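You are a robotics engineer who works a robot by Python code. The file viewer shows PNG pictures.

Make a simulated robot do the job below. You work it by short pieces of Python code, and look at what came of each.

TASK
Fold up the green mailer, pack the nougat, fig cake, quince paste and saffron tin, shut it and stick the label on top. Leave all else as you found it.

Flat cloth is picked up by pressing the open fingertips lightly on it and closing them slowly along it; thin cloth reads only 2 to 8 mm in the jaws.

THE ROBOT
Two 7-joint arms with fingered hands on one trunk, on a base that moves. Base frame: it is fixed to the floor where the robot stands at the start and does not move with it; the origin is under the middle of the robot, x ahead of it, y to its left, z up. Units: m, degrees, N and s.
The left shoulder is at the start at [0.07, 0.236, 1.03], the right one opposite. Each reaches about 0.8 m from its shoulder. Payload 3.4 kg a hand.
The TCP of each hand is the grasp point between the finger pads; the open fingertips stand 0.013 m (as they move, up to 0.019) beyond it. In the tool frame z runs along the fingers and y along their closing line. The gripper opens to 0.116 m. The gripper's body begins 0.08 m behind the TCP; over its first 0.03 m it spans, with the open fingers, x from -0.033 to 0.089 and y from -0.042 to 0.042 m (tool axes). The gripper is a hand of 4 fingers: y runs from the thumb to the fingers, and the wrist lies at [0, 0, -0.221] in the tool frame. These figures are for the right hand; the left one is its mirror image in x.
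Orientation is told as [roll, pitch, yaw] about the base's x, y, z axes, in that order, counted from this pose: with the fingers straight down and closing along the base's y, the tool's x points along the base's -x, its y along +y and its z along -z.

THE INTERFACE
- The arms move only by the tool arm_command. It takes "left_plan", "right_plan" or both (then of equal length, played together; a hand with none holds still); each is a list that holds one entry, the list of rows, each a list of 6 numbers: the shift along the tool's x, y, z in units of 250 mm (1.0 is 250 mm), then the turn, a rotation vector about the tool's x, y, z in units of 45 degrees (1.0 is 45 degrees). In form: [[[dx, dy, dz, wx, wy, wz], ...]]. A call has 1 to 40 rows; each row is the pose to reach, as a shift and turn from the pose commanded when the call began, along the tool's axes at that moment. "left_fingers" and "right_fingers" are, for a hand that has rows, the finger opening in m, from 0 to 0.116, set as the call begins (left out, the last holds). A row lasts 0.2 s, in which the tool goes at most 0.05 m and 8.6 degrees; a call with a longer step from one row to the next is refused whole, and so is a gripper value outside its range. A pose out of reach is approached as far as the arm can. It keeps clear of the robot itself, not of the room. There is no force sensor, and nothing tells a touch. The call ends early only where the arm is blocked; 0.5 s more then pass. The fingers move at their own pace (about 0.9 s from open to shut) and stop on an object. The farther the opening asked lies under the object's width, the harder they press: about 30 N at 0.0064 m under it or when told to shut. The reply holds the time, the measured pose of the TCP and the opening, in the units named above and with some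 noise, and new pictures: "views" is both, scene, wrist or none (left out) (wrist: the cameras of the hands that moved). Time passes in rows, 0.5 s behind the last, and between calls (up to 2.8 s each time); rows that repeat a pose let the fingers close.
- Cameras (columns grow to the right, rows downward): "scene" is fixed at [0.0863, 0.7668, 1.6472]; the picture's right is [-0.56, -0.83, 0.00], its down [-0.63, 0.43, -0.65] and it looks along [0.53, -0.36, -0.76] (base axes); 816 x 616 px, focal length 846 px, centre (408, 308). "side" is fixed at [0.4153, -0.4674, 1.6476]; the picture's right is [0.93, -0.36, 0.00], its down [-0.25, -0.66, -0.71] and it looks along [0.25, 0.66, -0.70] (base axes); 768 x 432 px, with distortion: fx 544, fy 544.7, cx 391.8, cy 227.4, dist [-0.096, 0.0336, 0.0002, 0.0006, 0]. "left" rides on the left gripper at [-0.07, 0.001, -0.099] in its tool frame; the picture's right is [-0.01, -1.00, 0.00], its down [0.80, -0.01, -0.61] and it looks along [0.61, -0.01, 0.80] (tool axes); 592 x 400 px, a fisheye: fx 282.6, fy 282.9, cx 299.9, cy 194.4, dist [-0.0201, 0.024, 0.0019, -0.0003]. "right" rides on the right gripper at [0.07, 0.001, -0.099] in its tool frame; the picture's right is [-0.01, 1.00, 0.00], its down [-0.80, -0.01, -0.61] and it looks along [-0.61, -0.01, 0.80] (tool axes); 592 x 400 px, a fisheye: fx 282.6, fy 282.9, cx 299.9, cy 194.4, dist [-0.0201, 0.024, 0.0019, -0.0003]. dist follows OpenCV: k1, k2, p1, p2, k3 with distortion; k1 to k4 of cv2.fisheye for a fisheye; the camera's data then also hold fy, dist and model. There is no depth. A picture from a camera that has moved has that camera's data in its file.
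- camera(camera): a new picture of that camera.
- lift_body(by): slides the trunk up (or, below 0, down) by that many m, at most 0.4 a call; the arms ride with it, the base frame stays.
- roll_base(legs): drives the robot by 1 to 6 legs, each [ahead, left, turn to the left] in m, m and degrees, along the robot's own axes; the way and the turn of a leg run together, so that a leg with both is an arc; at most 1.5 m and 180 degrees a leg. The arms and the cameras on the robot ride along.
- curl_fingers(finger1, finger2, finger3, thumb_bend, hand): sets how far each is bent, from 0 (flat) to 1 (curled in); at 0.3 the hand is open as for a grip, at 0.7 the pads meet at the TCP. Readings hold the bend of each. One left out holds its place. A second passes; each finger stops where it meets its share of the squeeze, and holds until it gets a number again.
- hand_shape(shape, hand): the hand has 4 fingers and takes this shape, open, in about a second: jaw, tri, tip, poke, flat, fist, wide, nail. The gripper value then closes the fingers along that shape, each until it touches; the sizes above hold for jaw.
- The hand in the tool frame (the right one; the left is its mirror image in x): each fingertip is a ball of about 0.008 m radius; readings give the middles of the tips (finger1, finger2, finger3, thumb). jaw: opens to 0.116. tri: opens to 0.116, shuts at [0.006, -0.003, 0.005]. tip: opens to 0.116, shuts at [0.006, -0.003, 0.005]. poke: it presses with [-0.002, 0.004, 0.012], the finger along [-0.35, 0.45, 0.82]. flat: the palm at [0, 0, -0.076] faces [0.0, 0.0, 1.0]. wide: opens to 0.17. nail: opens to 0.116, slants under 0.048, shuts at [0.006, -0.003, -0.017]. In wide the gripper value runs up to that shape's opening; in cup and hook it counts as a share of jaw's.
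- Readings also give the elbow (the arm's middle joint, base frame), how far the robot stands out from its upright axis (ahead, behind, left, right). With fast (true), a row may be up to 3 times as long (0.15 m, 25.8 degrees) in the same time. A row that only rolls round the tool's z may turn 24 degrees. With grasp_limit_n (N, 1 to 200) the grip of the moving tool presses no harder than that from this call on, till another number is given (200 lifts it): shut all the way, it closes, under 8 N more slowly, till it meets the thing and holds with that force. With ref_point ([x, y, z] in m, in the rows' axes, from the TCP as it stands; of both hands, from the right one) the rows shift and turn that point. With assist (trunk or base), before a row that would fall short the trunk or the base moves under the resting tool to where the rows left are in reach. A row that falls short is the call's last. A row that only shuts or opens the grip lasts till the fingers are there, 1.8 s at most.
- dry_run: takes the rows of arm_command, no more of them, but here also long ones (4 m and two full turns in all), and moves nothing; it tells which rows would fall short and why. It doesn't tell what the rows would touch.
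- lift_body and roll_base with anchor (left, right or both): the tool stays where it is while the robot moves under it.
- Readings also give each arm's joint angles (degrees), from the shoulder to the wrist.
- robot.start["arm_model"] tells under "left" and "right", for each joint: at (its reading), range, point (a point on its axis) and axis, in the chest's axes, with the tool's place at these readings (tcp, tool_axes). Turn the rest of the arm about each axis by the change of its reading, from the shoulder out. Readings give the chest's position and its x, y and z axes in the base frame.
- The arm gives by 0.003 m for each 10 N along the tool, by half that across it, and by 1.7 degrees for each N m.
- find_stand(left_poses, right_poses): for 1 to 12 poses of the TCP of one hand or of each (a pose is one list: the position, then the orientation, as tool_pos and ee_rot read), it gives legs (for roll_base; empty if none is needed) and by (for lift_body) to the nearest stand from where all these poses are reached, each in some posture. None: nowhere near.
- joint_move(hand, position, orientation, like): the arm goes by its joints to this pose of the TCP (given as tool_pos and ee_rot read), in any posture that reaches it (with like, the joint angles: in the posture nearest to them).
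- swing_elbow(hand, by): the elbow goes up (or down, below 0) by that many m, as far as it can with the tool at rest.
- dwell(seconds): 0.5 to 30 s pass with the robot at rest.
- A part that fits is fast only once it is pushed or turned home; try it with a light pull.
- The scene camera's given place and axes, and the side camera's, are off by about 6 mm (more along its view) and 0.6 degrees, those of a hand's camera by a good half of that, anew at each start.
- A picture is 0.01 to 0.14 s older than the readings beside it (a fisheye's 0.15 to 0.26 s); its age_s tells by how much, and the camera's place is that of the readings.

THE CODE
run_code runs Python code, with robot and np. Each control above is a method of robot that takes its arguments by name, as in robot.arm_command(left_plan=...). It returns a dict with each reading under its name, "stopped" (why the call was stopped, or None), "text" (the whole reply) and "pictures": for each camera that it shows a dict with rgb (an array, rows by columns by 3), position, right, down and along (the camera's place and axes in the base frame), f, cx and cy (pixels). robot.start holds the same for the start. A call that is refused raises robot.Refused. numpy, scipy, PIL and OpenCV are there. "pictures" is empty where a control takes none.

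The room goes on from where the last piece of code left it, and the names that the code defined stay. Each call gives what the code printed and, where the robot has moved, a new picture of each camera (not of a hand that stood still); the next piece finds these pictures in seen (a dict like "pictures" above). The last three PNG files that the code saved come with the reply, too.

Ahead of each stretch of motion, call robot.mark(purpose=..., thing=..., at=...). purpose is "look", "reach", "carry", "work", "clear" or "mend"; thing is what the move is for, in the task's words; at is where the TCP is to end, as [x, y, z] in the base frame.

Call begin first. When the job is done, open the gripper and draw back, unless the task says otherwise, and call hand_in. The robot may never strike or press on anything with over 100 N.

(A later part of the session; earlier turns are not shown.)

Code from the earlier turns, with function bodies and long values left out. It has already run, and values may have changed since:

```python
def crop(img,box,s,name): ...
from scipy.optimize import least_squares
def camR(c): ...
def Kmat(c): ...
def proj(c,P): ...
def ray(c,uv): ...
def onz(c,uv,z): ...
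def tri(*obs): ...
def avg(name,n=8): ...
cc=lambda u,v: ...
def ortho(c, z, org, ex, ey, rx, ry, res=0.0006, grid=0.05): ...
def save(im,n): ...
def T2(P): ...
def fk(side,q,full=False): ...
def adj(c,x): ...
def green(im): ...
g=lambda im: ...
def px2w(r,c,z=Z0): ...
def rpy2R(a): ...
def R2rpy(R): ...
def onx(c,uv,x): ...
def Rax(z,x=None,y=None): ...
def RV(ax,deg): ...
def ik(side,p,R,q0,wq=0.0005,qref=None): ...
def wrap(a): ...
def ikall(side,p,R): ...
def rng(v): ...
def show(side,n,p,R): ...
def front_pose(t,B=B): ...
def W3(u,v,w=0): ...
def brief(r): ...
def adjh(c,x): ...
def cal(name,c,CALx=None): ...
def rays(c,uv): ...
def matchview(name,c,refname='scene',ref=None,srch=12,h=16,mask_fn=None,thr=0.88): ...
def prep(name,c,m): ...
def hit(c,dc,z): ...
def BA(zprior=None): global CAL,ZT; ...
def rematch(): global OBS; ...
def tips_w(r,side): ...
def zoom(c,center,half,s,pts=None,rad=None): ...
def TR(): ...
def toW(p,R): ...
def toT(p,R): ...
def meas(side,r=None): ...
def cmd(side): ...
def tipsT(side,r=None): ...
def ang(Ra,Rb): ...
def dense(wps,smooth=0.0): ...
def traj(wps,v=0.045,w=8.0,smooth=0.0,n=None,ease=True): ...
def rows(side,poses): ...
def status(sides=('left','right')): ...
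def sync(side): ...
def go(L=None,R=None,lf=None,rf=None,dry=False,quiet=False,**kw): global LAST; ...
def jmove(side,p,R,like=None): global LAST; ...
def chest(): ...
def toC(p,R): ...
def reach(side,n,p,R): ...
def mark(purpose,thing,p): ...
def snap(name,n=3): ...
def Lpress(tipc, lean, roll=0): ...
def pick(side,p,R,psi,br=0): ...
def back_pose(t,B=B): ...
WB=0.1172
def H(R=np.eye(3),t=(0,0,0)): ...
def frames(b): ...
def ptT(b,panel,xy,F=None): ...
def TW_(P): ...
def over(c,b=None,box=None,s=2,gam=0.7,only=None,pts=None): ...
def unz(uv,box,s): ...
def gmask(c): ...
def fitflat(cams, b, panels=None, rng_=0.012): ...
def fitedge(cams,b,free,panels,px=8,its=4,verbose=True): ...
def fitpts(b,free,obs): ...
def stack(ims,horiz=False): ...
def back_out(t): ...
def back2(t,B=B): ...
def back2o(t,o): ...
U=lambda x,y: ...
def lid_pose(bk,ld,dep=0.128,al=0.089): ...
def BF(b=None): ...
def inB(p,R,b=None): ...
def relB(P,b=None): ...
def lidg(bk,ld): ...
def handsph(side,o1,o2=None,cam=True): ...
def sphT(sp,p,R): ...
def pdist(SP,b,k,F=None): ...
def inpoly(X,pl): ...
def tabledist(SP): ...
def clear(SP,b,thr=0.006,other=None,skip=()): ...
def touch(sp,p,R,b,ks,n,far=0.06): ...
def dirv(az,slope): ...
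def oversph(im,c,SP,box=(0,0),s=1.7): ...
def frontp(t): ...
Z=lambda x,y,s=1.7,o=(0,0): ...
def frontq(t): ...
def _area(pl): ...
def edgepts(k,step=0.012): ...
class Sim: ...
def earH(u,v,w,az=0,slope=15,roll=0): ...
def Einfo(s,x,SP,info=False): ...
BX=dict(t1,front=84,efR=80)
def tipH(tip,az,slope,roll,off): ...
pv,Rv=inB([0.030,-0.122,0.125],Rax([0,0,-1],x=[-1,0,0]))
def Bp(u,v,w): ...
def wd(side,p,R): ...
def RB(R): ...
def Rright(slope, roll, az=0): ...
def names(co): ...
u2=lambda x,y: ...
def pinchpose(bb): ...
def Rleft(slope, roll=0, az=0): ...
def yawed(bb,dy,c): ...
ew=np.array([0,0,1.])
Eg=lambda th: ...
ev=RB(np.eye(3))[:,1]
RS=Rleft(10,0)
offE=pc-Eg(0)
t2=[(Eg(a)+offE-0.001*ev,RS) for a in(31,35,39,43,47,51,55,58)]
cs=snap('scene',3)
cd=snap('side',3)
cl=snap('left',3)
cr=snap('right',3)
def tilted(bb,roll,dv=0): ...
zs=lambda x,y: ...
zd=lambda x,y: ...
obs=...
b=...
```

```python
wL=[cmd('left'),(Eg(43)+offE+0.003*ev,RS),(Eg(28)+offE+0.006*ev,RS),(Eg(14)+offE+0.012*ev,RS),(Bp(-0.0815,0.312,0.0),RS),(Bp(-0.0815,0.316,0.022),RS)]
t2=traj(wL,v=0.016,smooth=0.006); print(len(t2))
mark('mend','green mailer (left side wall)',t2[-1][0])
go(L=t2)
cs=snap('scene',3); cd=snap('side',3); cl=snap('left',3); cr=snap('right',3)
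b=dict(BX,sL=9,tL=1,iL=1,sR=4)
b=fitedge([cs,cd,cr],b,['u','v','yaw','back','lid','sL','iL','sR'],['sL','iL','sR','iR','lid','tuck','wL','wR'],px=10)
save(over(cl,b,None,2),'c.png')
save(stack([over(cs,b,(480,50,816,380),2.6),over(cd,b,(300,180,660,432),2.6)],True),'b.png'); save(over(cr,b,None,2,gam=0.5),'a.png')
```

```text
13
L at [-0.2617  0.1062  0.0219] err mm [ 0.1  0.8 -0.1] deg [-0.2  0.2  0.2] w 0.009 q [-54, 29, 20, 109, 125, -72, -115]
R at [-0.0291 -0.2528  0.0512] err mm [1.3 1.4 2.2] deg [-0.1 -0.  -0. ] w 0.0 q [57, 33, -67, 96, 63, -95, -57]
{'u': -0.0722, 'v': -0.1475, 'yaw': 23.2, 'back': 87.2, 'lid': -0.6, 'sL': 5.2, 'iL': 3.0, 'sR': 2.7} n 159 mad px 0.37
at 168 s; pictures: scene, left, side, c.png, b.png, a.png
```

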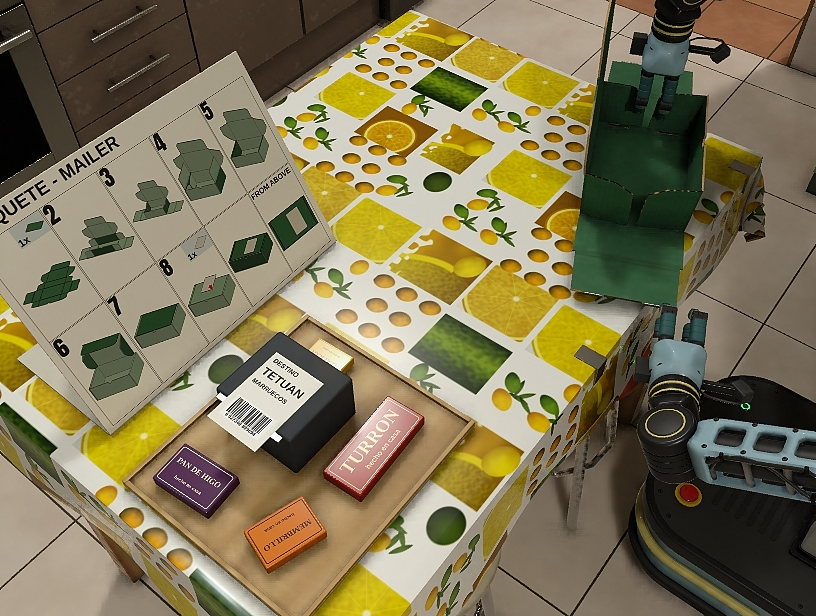

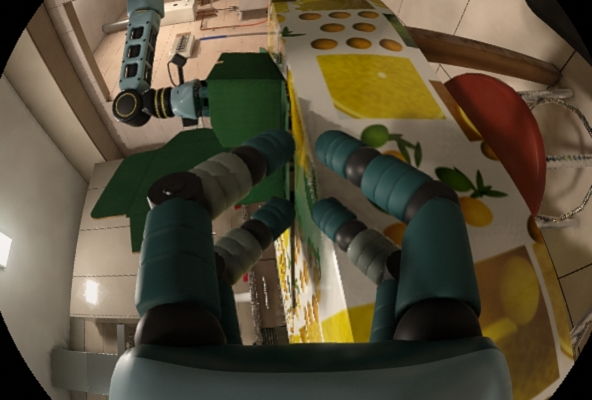

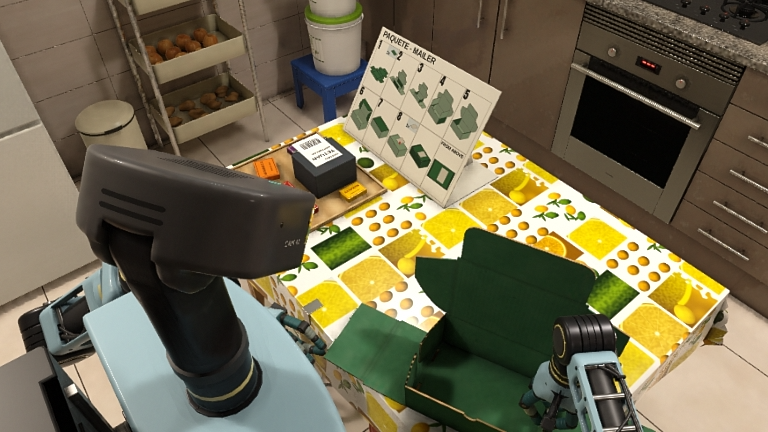

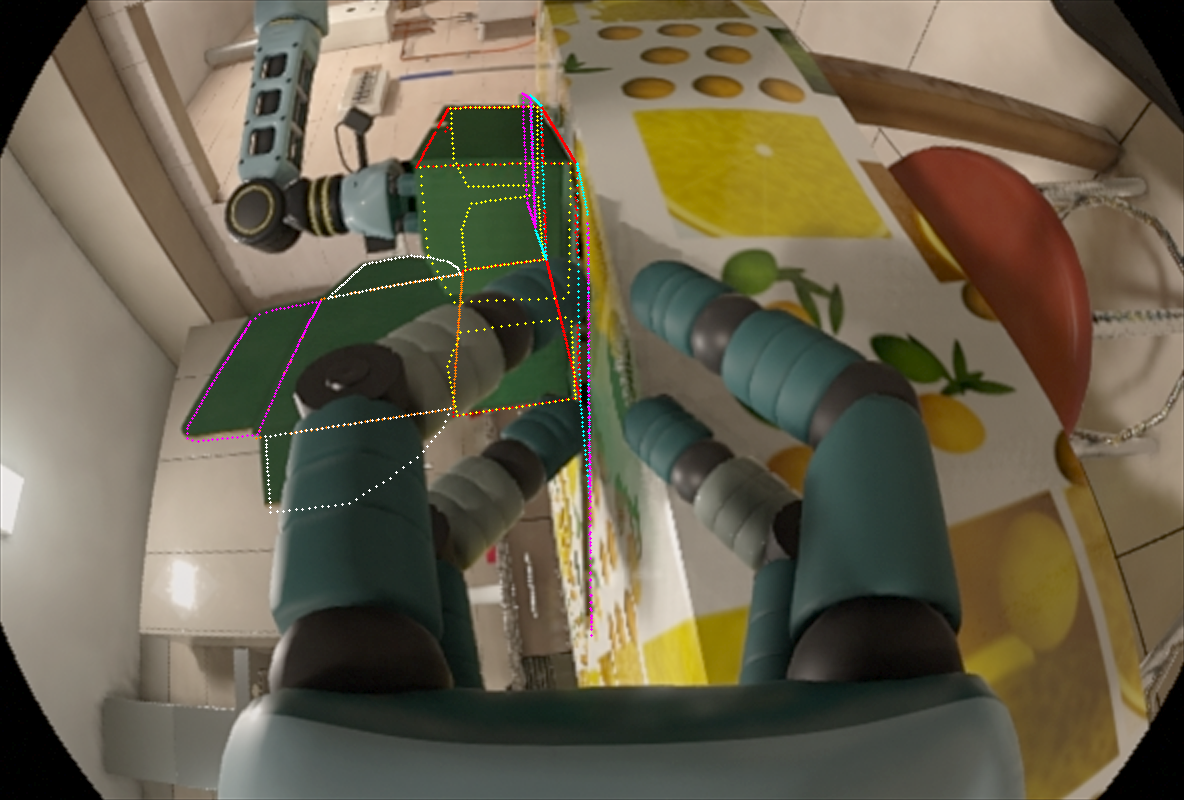

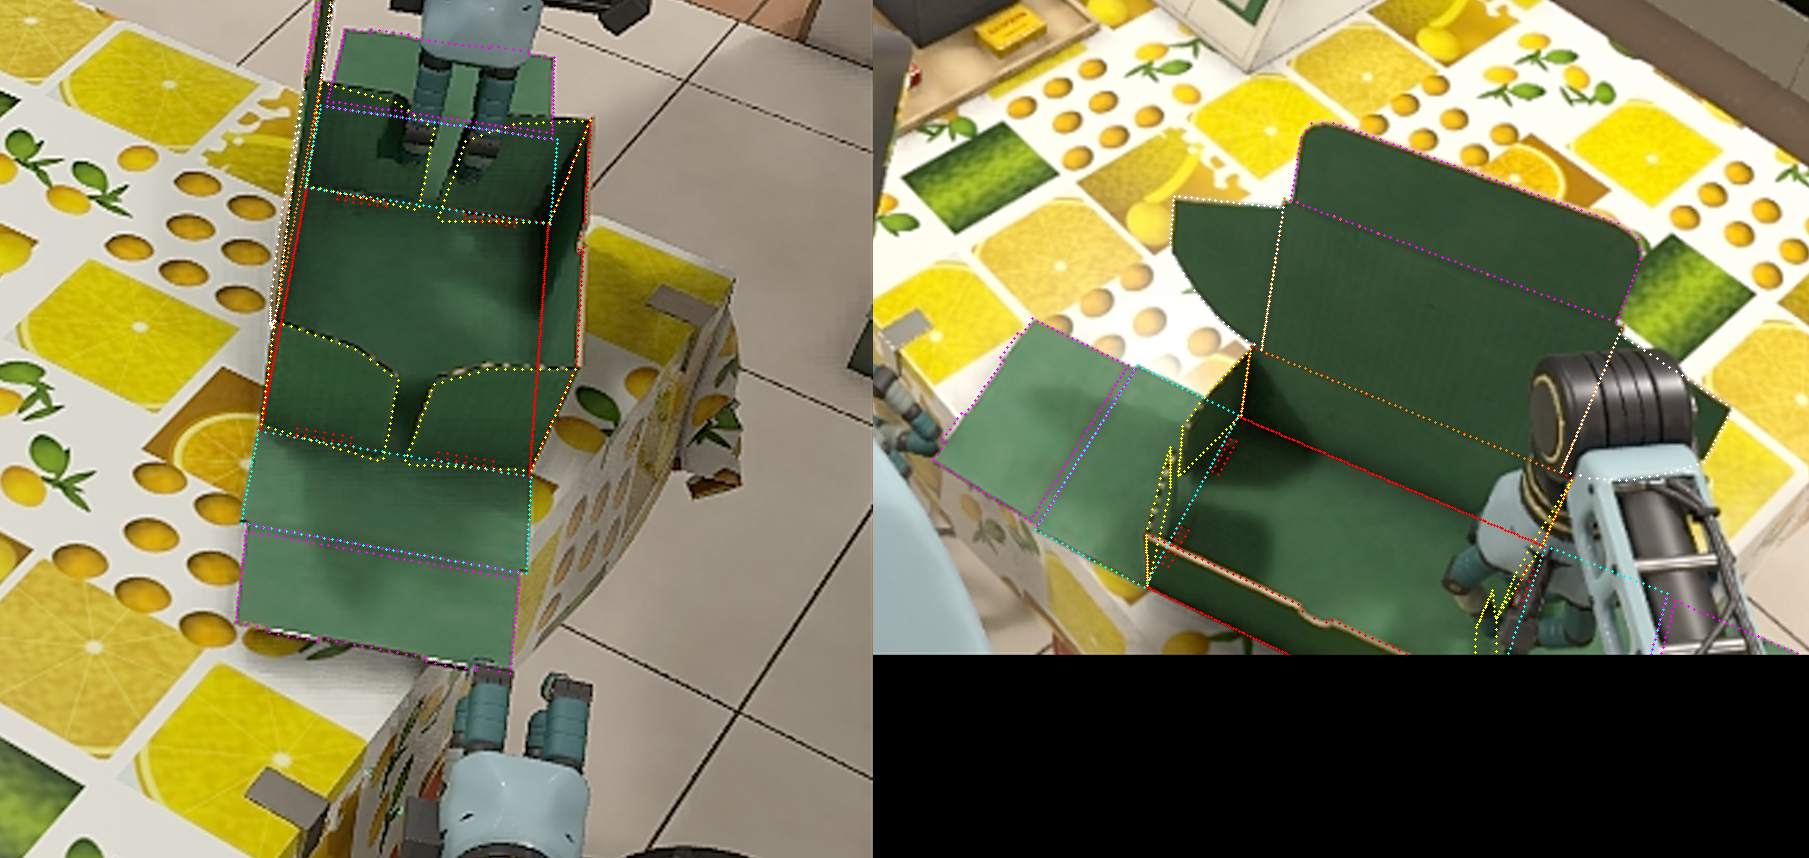

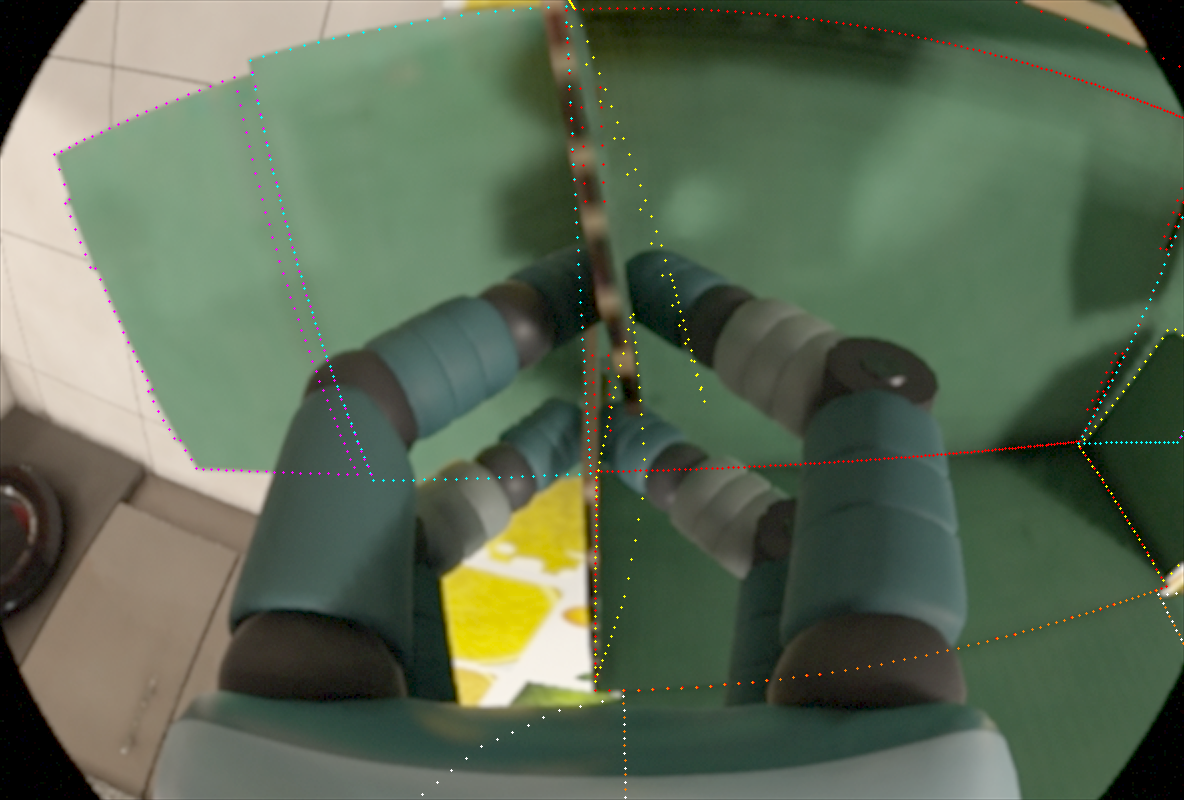

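```python
BX.update({k:b[k] for k in('u','v','yaw','back','lid','sL','tL','iL','sR')}); BX.update(efR=97,ebR=92)
ev=RB(np.eye(3))[:,1]; eu=RB(np.eye(3))[:,0]
tp=tipsT('right'); F=frames(BX); print((np.array([relB(t) for t in tp])*1000).round(1))
print((np.linalg.inv(F['efR'])@np.r_[(tp[0]+tp[3])/2,1]).round(4),(np.linalg.inv(F['ebR'])@np.r_[(tp[1]+tp[2])/2,1]).round(4))
PP=(-0.055,0.060); TO=np.array([0.019,0,0.003])
def pinL(sL,dl,slope,az):
    R=Rleft(slope,0,az); return ptT(dict(BX,sL=sL,tL=dl/2,iL=dl/2),'iL',PP)[0]-R@TO,R
pg=pinL(BX['sL'],BX['tL']+BX['iL'],10,0); print(relB(pg[0]),relB(cmd('left')[0]))
for p,R in traj([cmd('left'),(pg[0]+0.03*ev+0.005*ew,pg[1]),pg],v=0.01): print((relB(p)*1000).round(),clear(sphT(handsph('left',0.026),p,R),BX,0.012))
seq=[(8,7,10,0),(12,10,11,0),(16,13,13,0),(19,16,15,-2),(22,18,17,-5),(25,18,19,-8),(28,18,21,-11),(31,18,23,-14),(34,18,25,-17),(38,18,27,-20)]
tl=[pinL(*s) for s in seq]
for s,(p,R) in zip(seq,tl): print(s,(relB(p)*1000).round(),round(wd('left',p,R),3),tabledist(sphT(handsph('left',0.0),p,R)).min().round(4))
r=robot.dry_run(left_plan=[rows('left',[pg]+tl)]); print(r['text'][:300])
```

```text
[[ -21.3 -101.    48. ]
 [  17.2 -108.4   50.4]
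 [  17.1 -122.1   49.3]
 [ -21.8 -115.7   49.2]]
[-0.0439 -0.0583 -0.0005  1.    ] [ 0.0459 -0.0616 -0.0024  1.    ]
[-0.074   0.27    0.0196] [-0.0746  0.3072  0.022 ]
[-74. 303.  24.] {'iL': (12.0, 0)}
[-74. 293.  23.] {'iL': (11.8, 32)}
[-74. 284.  22.] {'iL': (11.9, 32)}
[-74. 275.  20.] {'iL': (11.9, 32), 'table': (10.6, 32)}
[-74. 270.  20.] {'iL': (11.9, 32), 'table': (8.8, 32)}
(8, 7, 10, 0) [-74. 268.  30.] 0.361 0.0175
(12, 10, 11, 0) [-74. 265.  43.] 0.345 0.0233
(16, 13, 13, 0) [-74. 260.  56.] 0.326 0.0301
(19, 16, 15, -2) [-74. 256.  67.] 0.313 0.0372
(22, 18, 17, -5) [-74. 252.  75.] 0.304 0.0443
(25, 18, 19, -8) [-73. 249.  82.] 0.298 0.0508
(28, 18, 21, -11) [-73. 245.  89.] 0.293 0.0576
(31, 18, 23, -14) [-73. 241.  95.] 0.288 0.0646
(34, 18, 25, -17) [-72. 237. 101.] 0.285 0.0717
(38, 18, 27, -20) [-72. 231. 109.] 0.281 0.0807
every row is in reach
left fingertips at the last pose, as now bent (base frame): [[0.51, 0.017, 0.868], [0.545, 0.03, 0.867], [0.541, 0.04, 0.846], [0.507, 0.028, 0.846]]
at 168 s; pictures: scene, side
```

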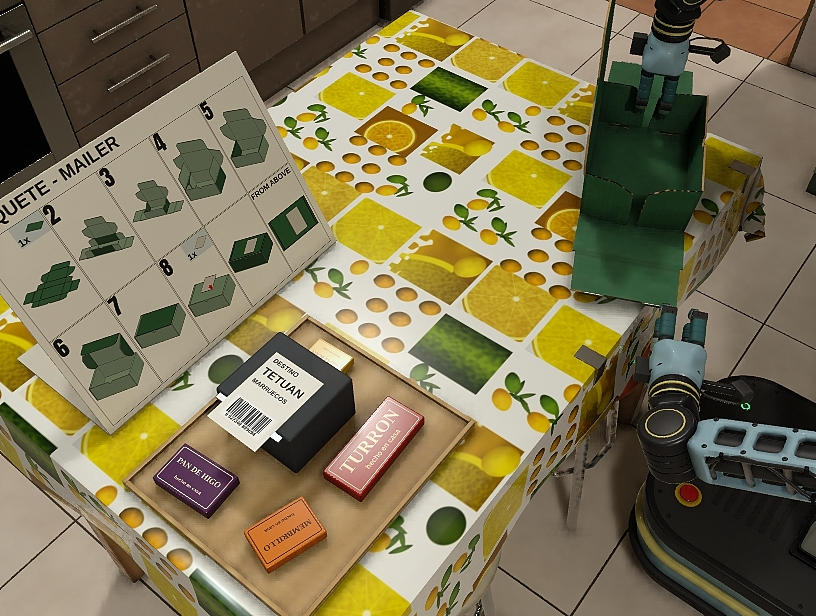

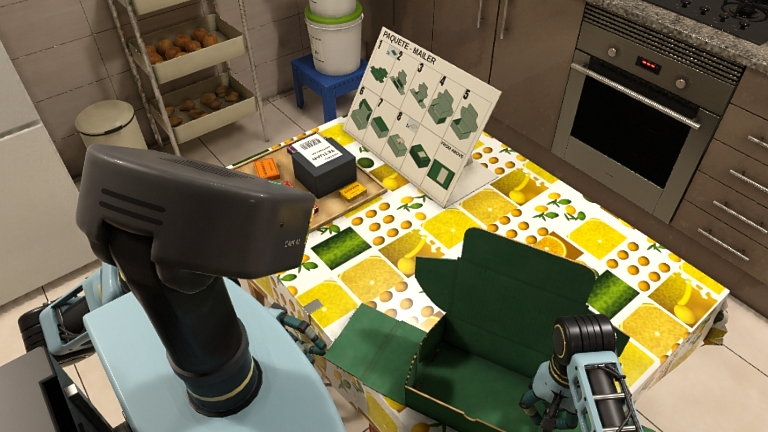

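```python
mark('reach','green mailer (left side wall)',pg[0])
go(L=traj([cmd('left'),(pg[0]+0.03*ev+0.005*ew,pg[1]),pg],v=0.01),lf=0.026,quiet=True)
mark('work','green mailer (left side wall)',tl[-2][0])
go(L=[pg],lf=0.0); print((np.array([relB(t) for t in tipsT('left')])*1000).round(1))
pr0=cmd('right')[0]
tl2=[(p-0.0015*min(1,i/3)*ev,R) for i,(p,R) in enumerate(tl[:-1])]
go(L=tl2,R=traj([(pr0,Rv),(pr0+[0,0,0.0015],Rv)],n=3,ease=False))
print((np.array([relB(t) for t in tipsT('left')])*1000).round(1))
cs=snap('scene',3); cd=snap('side',3); cl=snap('left',3); cr=snap('right',3)
b=dict(BX,sL=34,tL=9,iL=9,efL=84,ebL=84)
save(over(cl,b,None,2),'c.png')
save(stack([over(cs,b,(550,100,730,290),4.5),over(cd,b,(300,210,660,432),3)],True),'b.png'); save(over(cr,b,None,2,gam=0.5),'a.png')
```

```text
L at [-0.2471  0.0694  0.02  ] err mm [-0.5 -2.1  0.4] deg [ 0.  -0.1 -0.1] w 0.0 q [-51, 27, 15, 112, 121, -66, -113]
R at [-0.029  -0.2531  0.0512] err mm [1.5 1.2 2.2] deg [-0.1 -0.  -0. ] w 0.0 q [57, 33, -67, 96, 63, -95, -57]
[[-94.  263.7  23.5]
 [-56.5 263.7  26.1]
 [-56.4 265.2  14. ]
 [-94.1 265.4  15.1]]
L at [-0.2306  0.0431  0.1006] err mm [ 0.9  2.5 -0.6] deg [0.4 0.1 0.6] w 0.0 q [-51, 50, 21, 133, 112, -61, -84]
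R at [-0.0289 -0.2532  0.052 ] err mm [1.5 1.1 1.5] deg [-0.  -0.4 -0.1] w 0.0002 q [57, 33, -67, 96, 63, -95, -57]
[[-90.  237.7 102.8]
 [-54.6 225.  104.8]
 [-52.2 232.2  94. ]
 [-87.7 243.   96.4]]
at 173 s; pictures: scene, left, side, c.png, b.png, a.png
```

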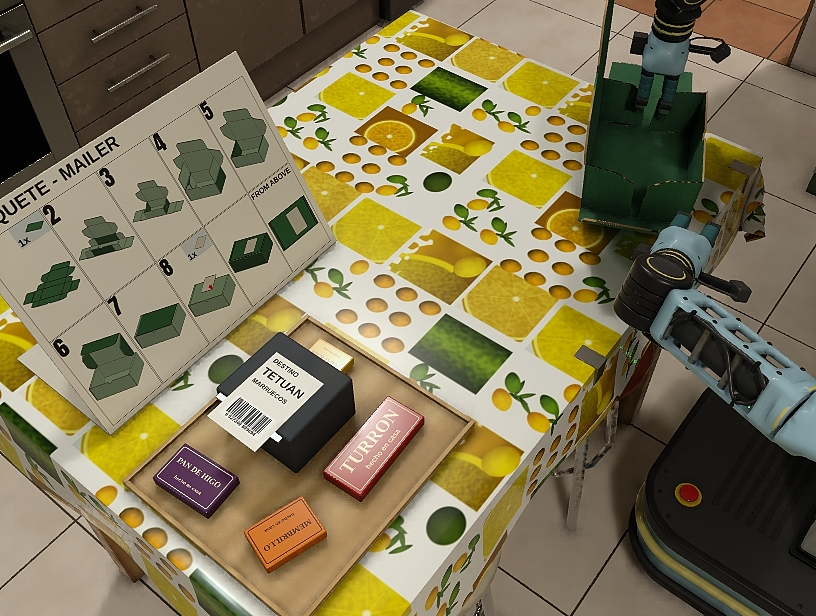

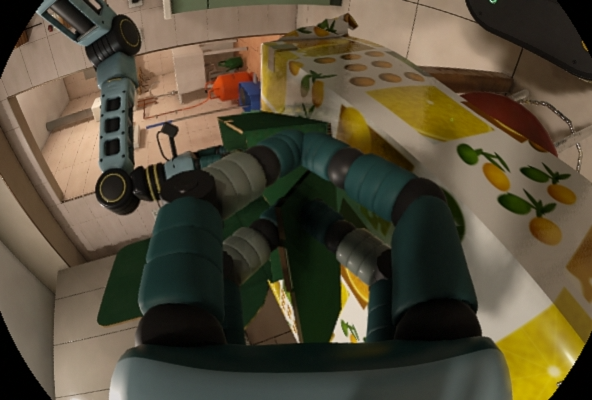

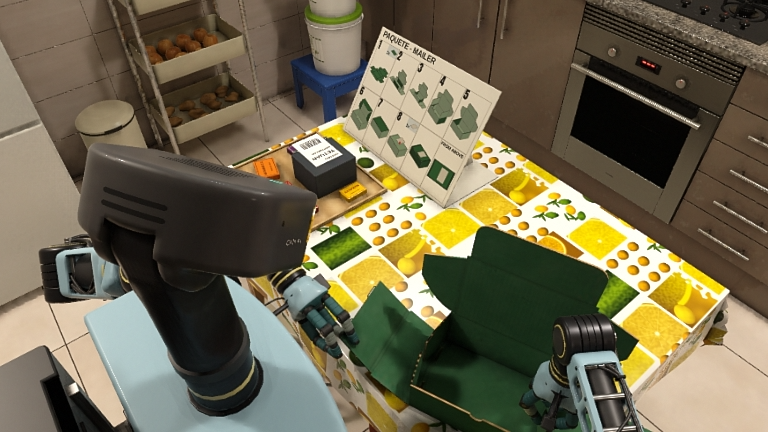

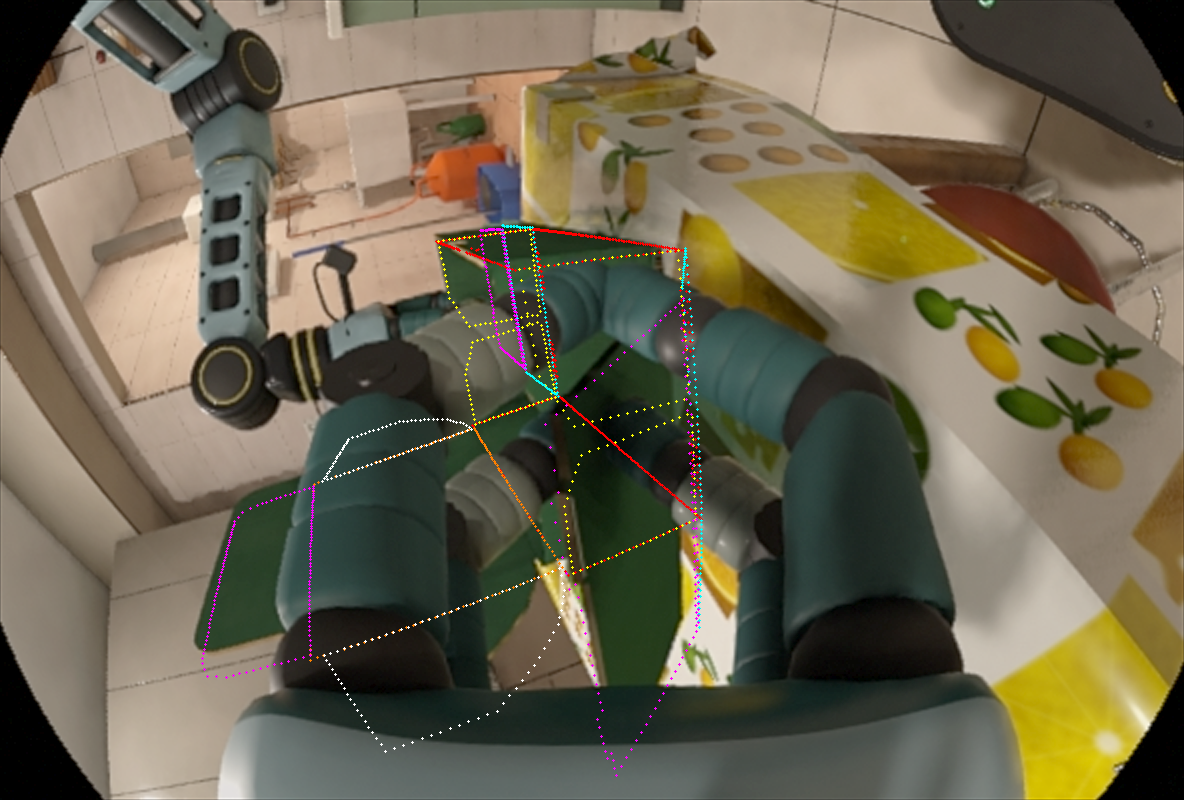

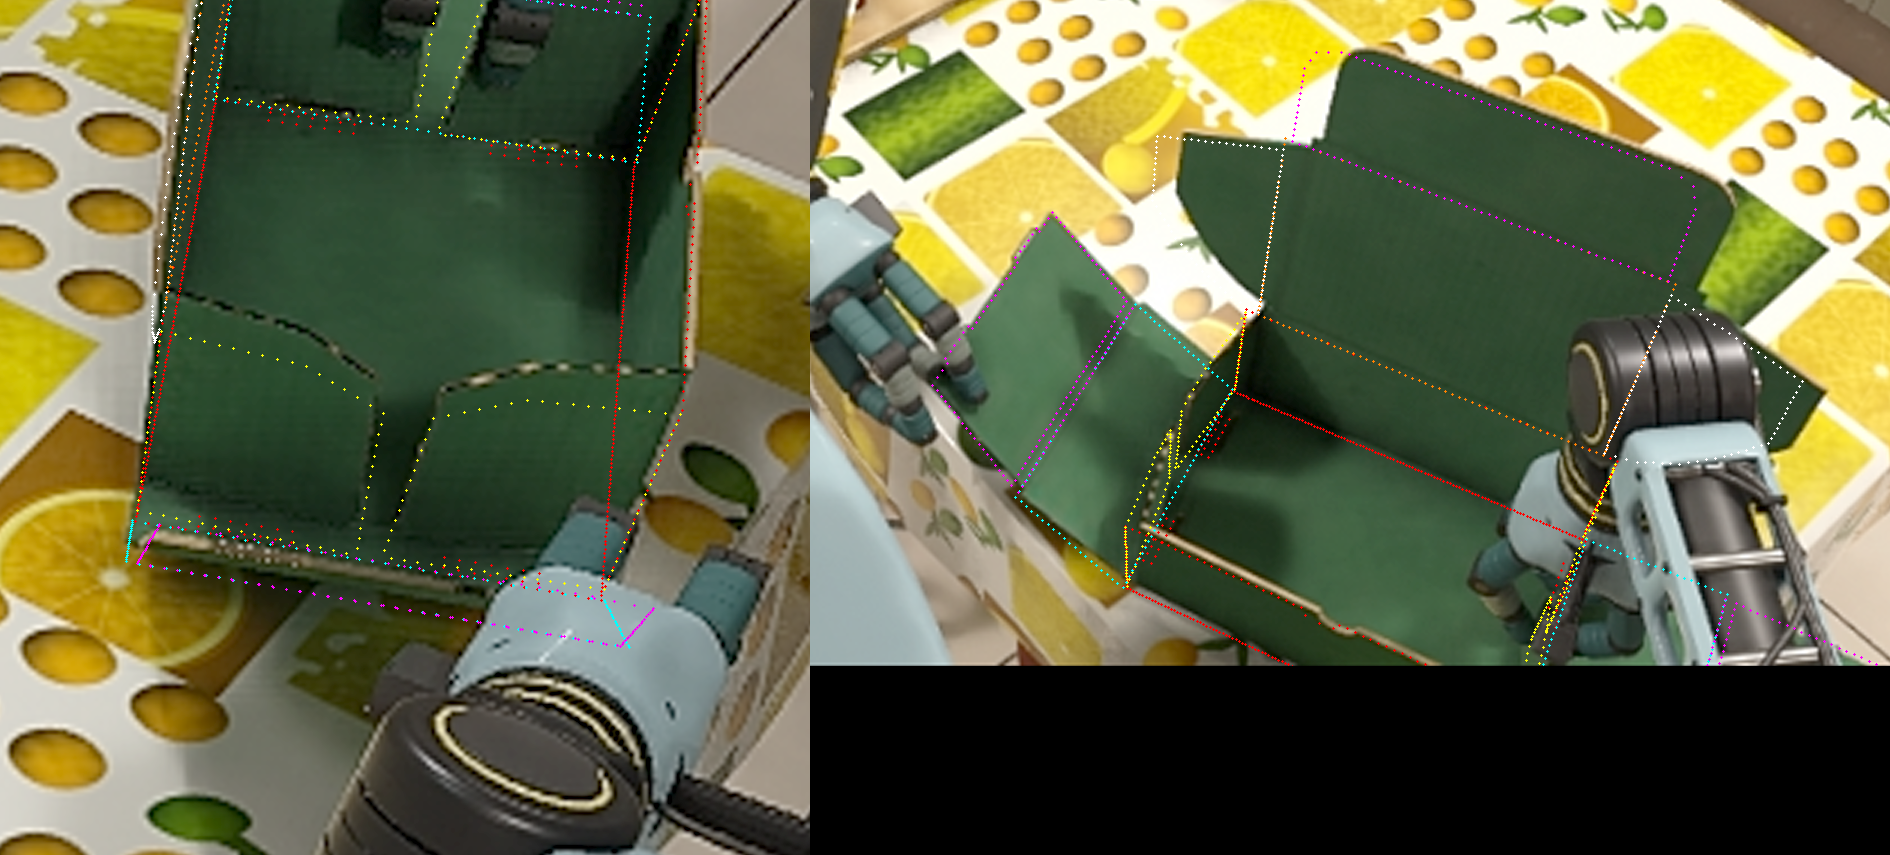

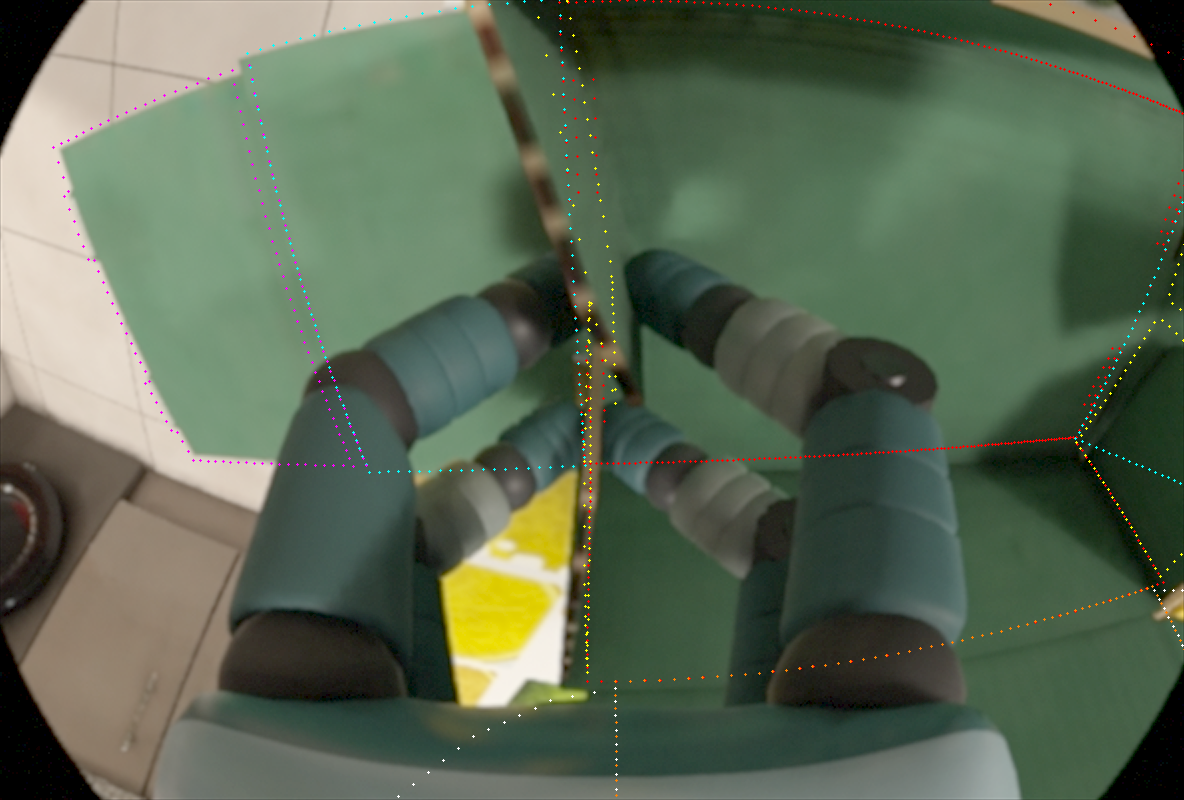

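```python
zs=lambda x,y:np.array(unz((x,y),(550,100),4.5)); zd=lambda x,y:np.array(unz((x-810,y),(300,210),3))
obs=[(cd,'iL',(0.0705,0.0815),zd(1053,212)),(cd,'sL',(0.0775,0.085),zd(1136,304)),(cd,'sL',(-0.0775,0.085),zd(1013,485)),(cd,'front',(-0.083,0.115),zd(1143,522)),(cd,'wL',(0.116,0.075),zd(1184,132)),(cd,'wR',(0.116,-0.075),zd(1828,392)),
(cs,'front',(-0.083,0.115),zs(690,372)),(cs,'ebL',(0.065,0.073),zs(376,378)),(cs,'efL',(-0.065,0.073),zs(441,393)),(cs,'iL',(0.0705,0.0815),zs(146,540)),(cs,'ebL',(0.081,0.0),zs(166,288)),
(cr,'sR',(-0.0775,-0.085),u2(240,61)),(cr,'iR',(-0.0705,-0.0815),u2(62,150)),(cr,'iR',(0.0705,-0.0815),u2(195,453))]
b=fitpts(tilted(dict(BX,sL=25,tL=12,iL=12,efL=80,ebL=80),2),['u','v','w','yaw','roll','sL','iL','sR','front','back','efL','ebL'],obs)
b=fitedge([cs,cd,cr],b,['u','v','w','yaw','roll','back','sL','iL','sR'],['sL','iL','sR','iR','lid','tuck','wL','wR'],px=4)
save(stack([over(cd,None,(370,290,470,410),7.5,gam=0.55),over(cd,b,(370,290,470,410),7.5,gam=0.55,only=['efL','ebL','sL','iL'])],True),'a.png')
save(stack([over(cs,None,(570,140,720,240),6,gam=0.55),over(cs,b,(570,140,720,240),6,gam=0.55,only=['efL','ebL','sL','iL'])]),'b.png')
save(over(cl,b,None,2),'c.png')
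print(relB(ptT(b,'base',(0,-WB))[0]))
```

```text
{'u': -0.0676, 'v': -0.1515, 'w': 0.0054, 'yaw': 23.1, 'roll': 2.5, 'sL': 21.3, 'iL': 16.1, 'sR': 3.0, 'front': 84.9, 'back': 87.4, 'efL': 76.5, 'ebL': 80.9} res [-0.5 -0.  -0.5 -0.3  0.7  3.3 -0.7  0.3 -0.5 -1.5 -0.1  0.5 -0.5 -0.8  0.8  0.3  0.1 -0.  -0.2 -0.2 -1.2  0.1  0.4  0.9 -0.4 -0.2 -0.5 -0.6]
{'u': -0.07, 'v': -0.1495, 'w': 0.0024, 'yaw': 23.2, 'roll': 2.8, 'back': 86.3, 'sL': 29.2, 'iL': 4.5, 'sR': 5.8} n 101 mad px 0.25
[ 0.0011 -0.1197 -0.0034]
at 173 s; pictures: a.png, b.png, c.png
```

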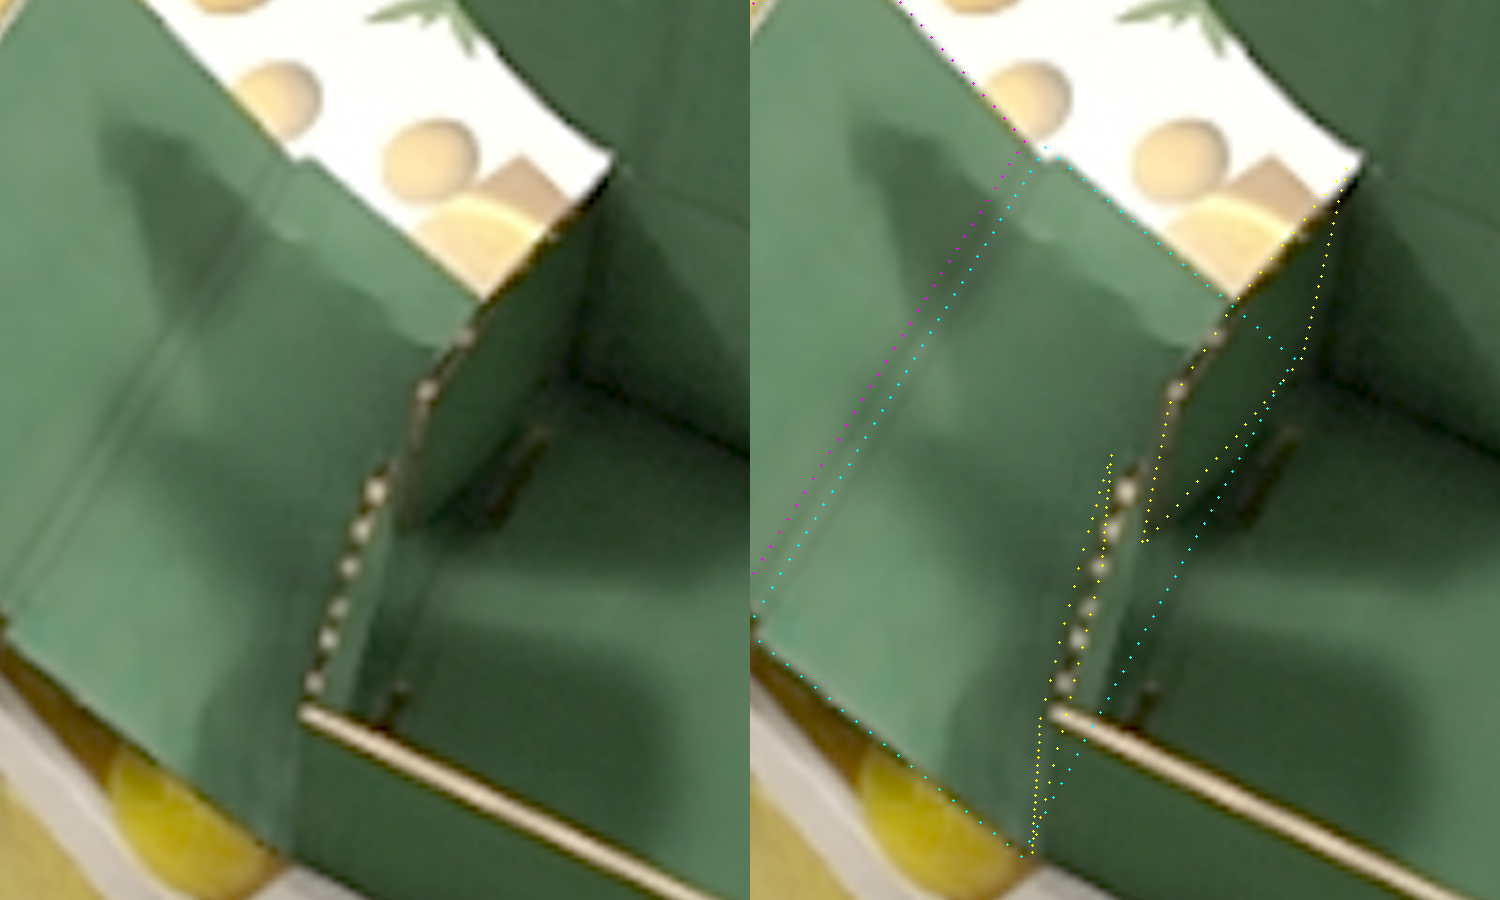

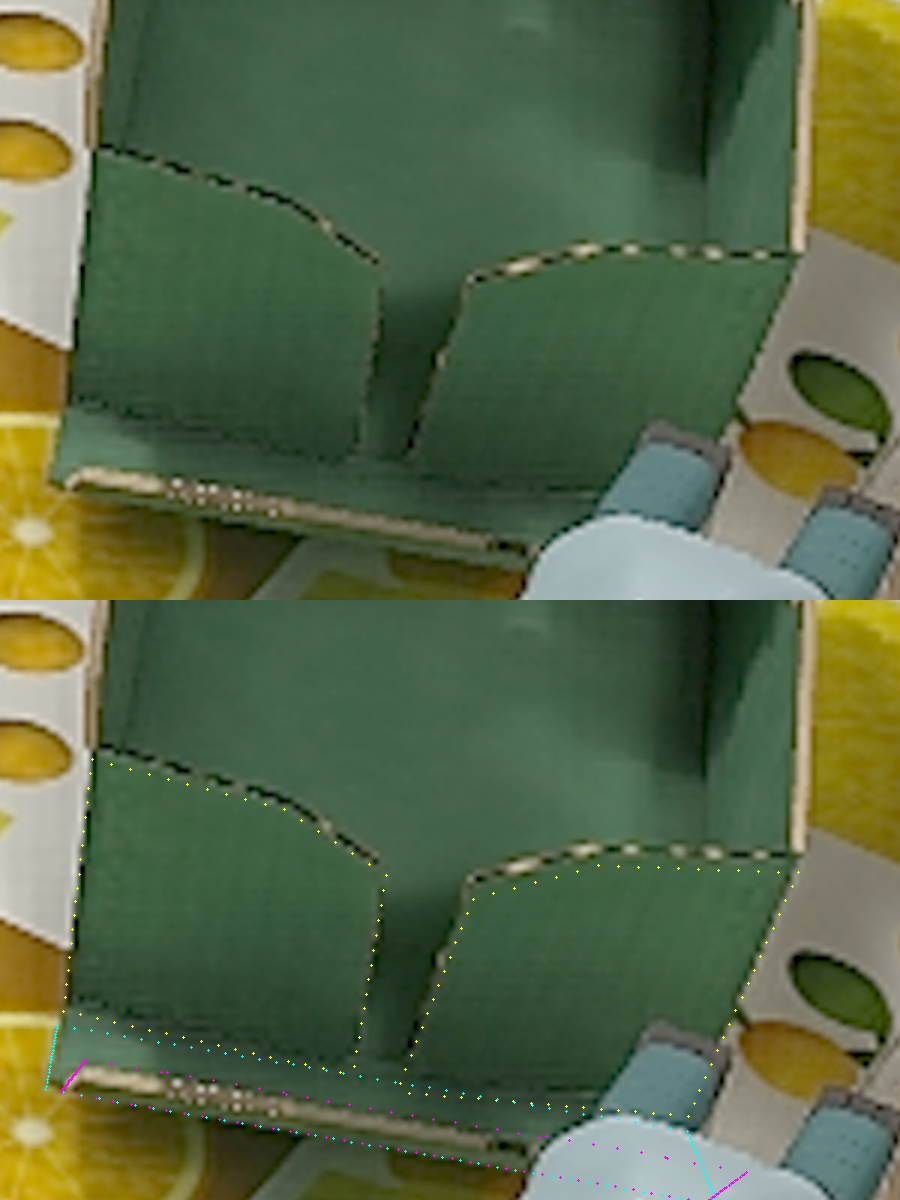

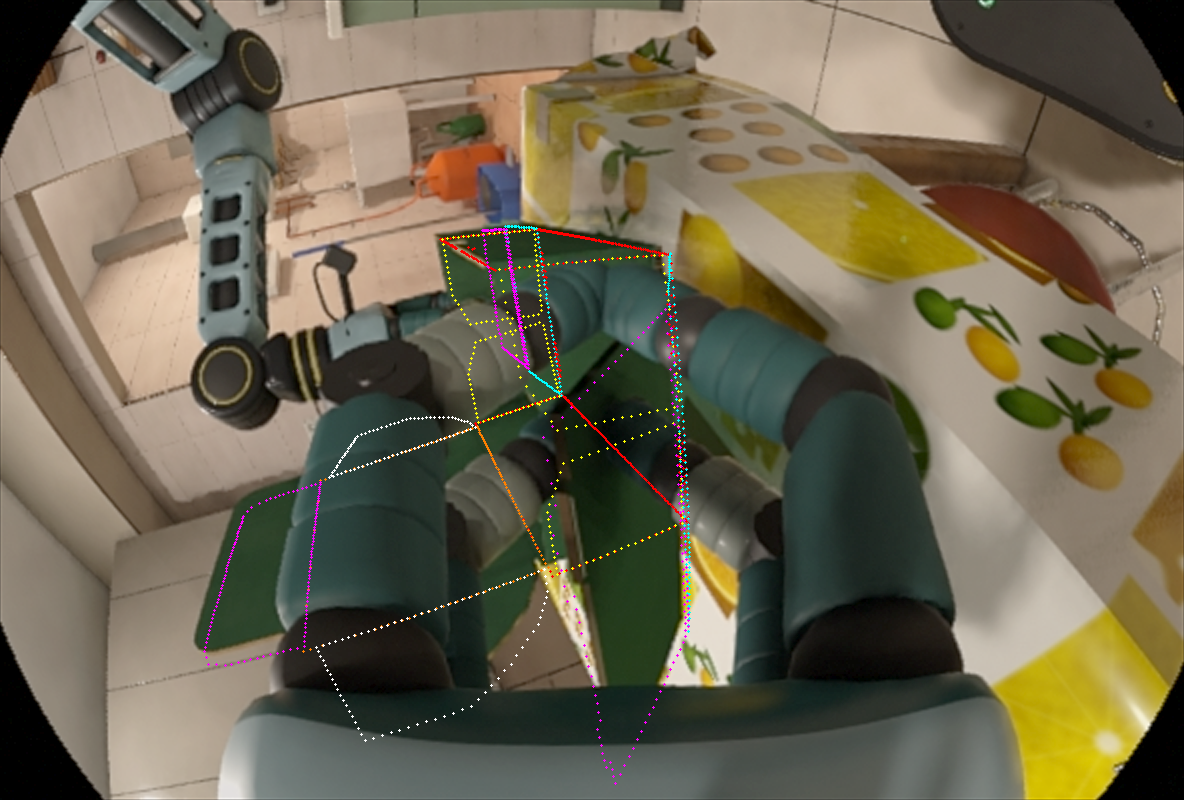

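```python
def fitT(b,free,obs,lam=0.02):
    b=dict(b); sc={k:(0.001 if k in('u','v','w') else 1.0) for k in free}
    def mk(x):
        b2=dict(b,**{k:x[i]*sc[k] for i,k in enumerate(free)})
        if 'iL' in free and 'tL' not in free: b2['tL']=b2['iL']
        if 'iR' in free and 'tR' not in free: b2['tR']=b2['iR']
        b2['w']=0.001+WB*abs(np.sin(np.radians(b2['roll']))); return b2
    def f(x):
        b2=mk(x); F=frames(b2)
        return np.r_[np.concatenate([proj(c,TW_(ptT(b2,k,xy,F)))[0]-uv for c,k,xy,uv in obs]),[(x[i]-b[k]/sc[k])*lam for i,k in enumerate(free)]]
    s=least_squares(f,[b[k]/sc[k] for k in free],loss='soft_l1'); b=mk(s.x)
    print({k:round(float(b[k]),4 if sc[k]<1 else 1) for k in free},'res',s.fun[:2*len(obs)].round(1)); return b
ZZ=lambda bx,s,ox=0,oy=0:(lambda x,y:np.array(unz((x-ox,y-oy),bx,s)))
z1=ZZ((370,290),7.5); z2=ZZ((570,140),6)
obs=[(cd,'sL',(0.0775,0.085),z1(311,158)),(cd,'sL',(-0.0775,0.085),z1(2,636)),(cd,'back',(0.084,0.115),z1(611,160)),(cd,'ebL',(0.065,0.073),z1(427,389)),(cd,'ebL',(0.005,0.072),z1(403,525)),(cd,'front',(-0.083,0.115),z1(305,712)),(cd,'efL',(-0.078,0.047),z1(376,491)),(cd,'base',(0.0765,0.116),z1(573,376)),
(cd,'iL',(0.0705,0.0815),zd(1053,212)),(cd,'wL',(0.116,0.075),zd(1184,132)),(cd,'wR',(0.116,-0.075),zd(1828,392)),
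(cs,'ebL',(0.081,0),z2(97,146)),(cs,'ebL',(0.065,0.073),z2(380,262)),(cs,'efL',(-0.065,0.073),z2(470,281)),(cs,'efL',(-0.078,0.047),z2(585,248)),(cs,'front',(-0.083,0.115),z2(800,254)),(cs,'sL',(0.0775,0.085),z2(50,481)),(cs,'iL',(0.0705,0.0815),z2(72,477)),
(cr,'sR',(-0.0775,-0.085),u2(240,61)),(cr,'iR',(-0.0705,-0.0815),u2(62,150)),(cr,'iR',(0.0705,-0.0815),u2(195,453))]
b=fitT(dict(b,sL=25,iL=11),['u','v','yaw','roll','sL','iL','sR','front','back','lid','efL','ebL'],obs)
print(ptT(b,'iL',PP),tipsT('left')[1:3].mean(0),relB(ptT(b,'base',(0,-WB))[0]))
for k,xy in(('ebL',(0.003,0.070)),('efL',(-0.003,0.070))): print(k,(np.linalg.inv(frames(b)['sL'])@np.r_[ptT(b,k,xy)[0],1]).round(4))
```

```text
{'u': -0.0678, 'v': -0.1529, 'yaw': 23.2, 'roll': 2.1, 'sL': 28.4, 'iL': 7.4, 'sR': 1.9, 'front': 85.8, 'back': 85.6, 'lid': 2.4, 'efL': 79.2, 'ebL': 78.9} res [-0.7 -1.   0.7 -0.2  0.1 -0.5 -0.1  0.4 -0.2  1.4  0.2 -0.3 -1.8  5.3 -1.5 -1.6 -1.4 -0.6 -1.  -0.7 -0.1  0.1 -1.6 -0.1  0.   0.5 -0.9 -0.4  0.9 -0.1 -0.8
 -0.5 -0.9  0.3  1.4 -0.1 -1.3  1.  -0.1 -0.4 -0.7 -1.7]
[[-0.2119  0.0434  0.0992]] [-0.2114  0.0415  0.0994] [ 0.002  -0.1238  0.001 ]
ebL [0.0082 0.0138 0.0019 1.    ]
efL [-0.0082  0.0135  0.0019  1.    ]
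at 173 s; pictures: none, as the robot has not moved
```

```python
def flat(bb):
    c=ptT(bb,'base',(0,-WB*np.sign(bb['roll'] or 1)))[0]; b2=dict(bb,roll=0,pitch=0,w=0.001); c2=ptT(b2,'base',(0,-WB*np.sign(bb['roll'] or 1)))[0]
    return dict(b2,u=b2['u']+c[0]-c2[0],v=b2['v']+c[1]-c2[1])
Rcur=cmd('left')[1]; BX.update(flat(b)); BX.update(lid=0,back=86.3)
ev=RB(np.eye(3))[:,1]; eu=RB(np.eye(3))[:,0]
q=tipsT('left')[1:3].mean(0); TO=Rcur.T@(q-cmd('left')[0]); print(TO)
PP=tuple((np.linalg.inv(frames(b)['iL'])@np.r_[q,1])[:2]); print(PP)
seq=[(36.5,15,27,-19),(39,15,29,-21),(42,15,31,-23),(45,15,33,-26),(48,15,35,-29)]
tl=[pinL(*s) for s in seq]; print(relB(cmd('left')[0]))
for s,(p,R) in zip(seq,tl): print(s,(relB(p)*1000).round(),round(wd('left',p,R),3))
r=robot.dry_run(left_plan=[rows('left',tl)]); print(r['text'][:200])
if 'every row' in r['text']:
    mark('work','green mailer (left side wall)',tl[-1][0])
    go(L=tl)
    cs=snap('scene',3); cd=snap('side',3); cl=snap('left',3); cr=snap('right',3)
    b=dict(BX,sL=48,tL=7.5,iL=7.5,efL=85,ebL=85)
    save(over(cl,b,None,2),'c.png')
    save(stack([over(cs,b,(550,100,730,290),4.5),over(cd,b,(300,210,660,432),3)],True),'b.png'); save(over(cr,b,None,2,gam=0.5),'a.png')
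```

```text
[ 0.0202 -0.0011  0.0019]
(np.float64(-0.05525371379167948), np.float64(0.058829907199549225))
[-0.0742  0.2423  0.1012]
(36.5, 15, 27, -19) [-74. 234. 104.] 0.281
(39, 15, 29, -21) [-74. 230. 108.] 0.277
(42, 15, 31, -23) [-73. 225. 114.] 0.274
(45, 15, 33, -26) [-73. 220. 119.] 0.274
(48, 15, 35, -29) [-72. 215. 123.] 0.275
every row is in reach
left fingertips at the last pose, as now bent (base frame): [[0.522, 0.007, 0.876], [0.56, 0.012, 0.876], [0.558, 0.021, 0.868], [0.522, 0.013, 0.869]]
L at [-0.2184  0.0158  0.1223] err mm [ 0.7 -0.2 -1.2] deg [0.1 0.2 0.5] w 0.0 q [-31, 69, 8, 136, 111, -60, -71]
R at [-0.0303 -0.2524  0.0508] err mm [0.2 1.8 0.3] deg [-0.2  0.   0.1] w 0.0002 q [57, 33, -67, 96, 63, -96, -57]
at 175 s; pictures: scene, left, side, c.png, b.png, a.png
```

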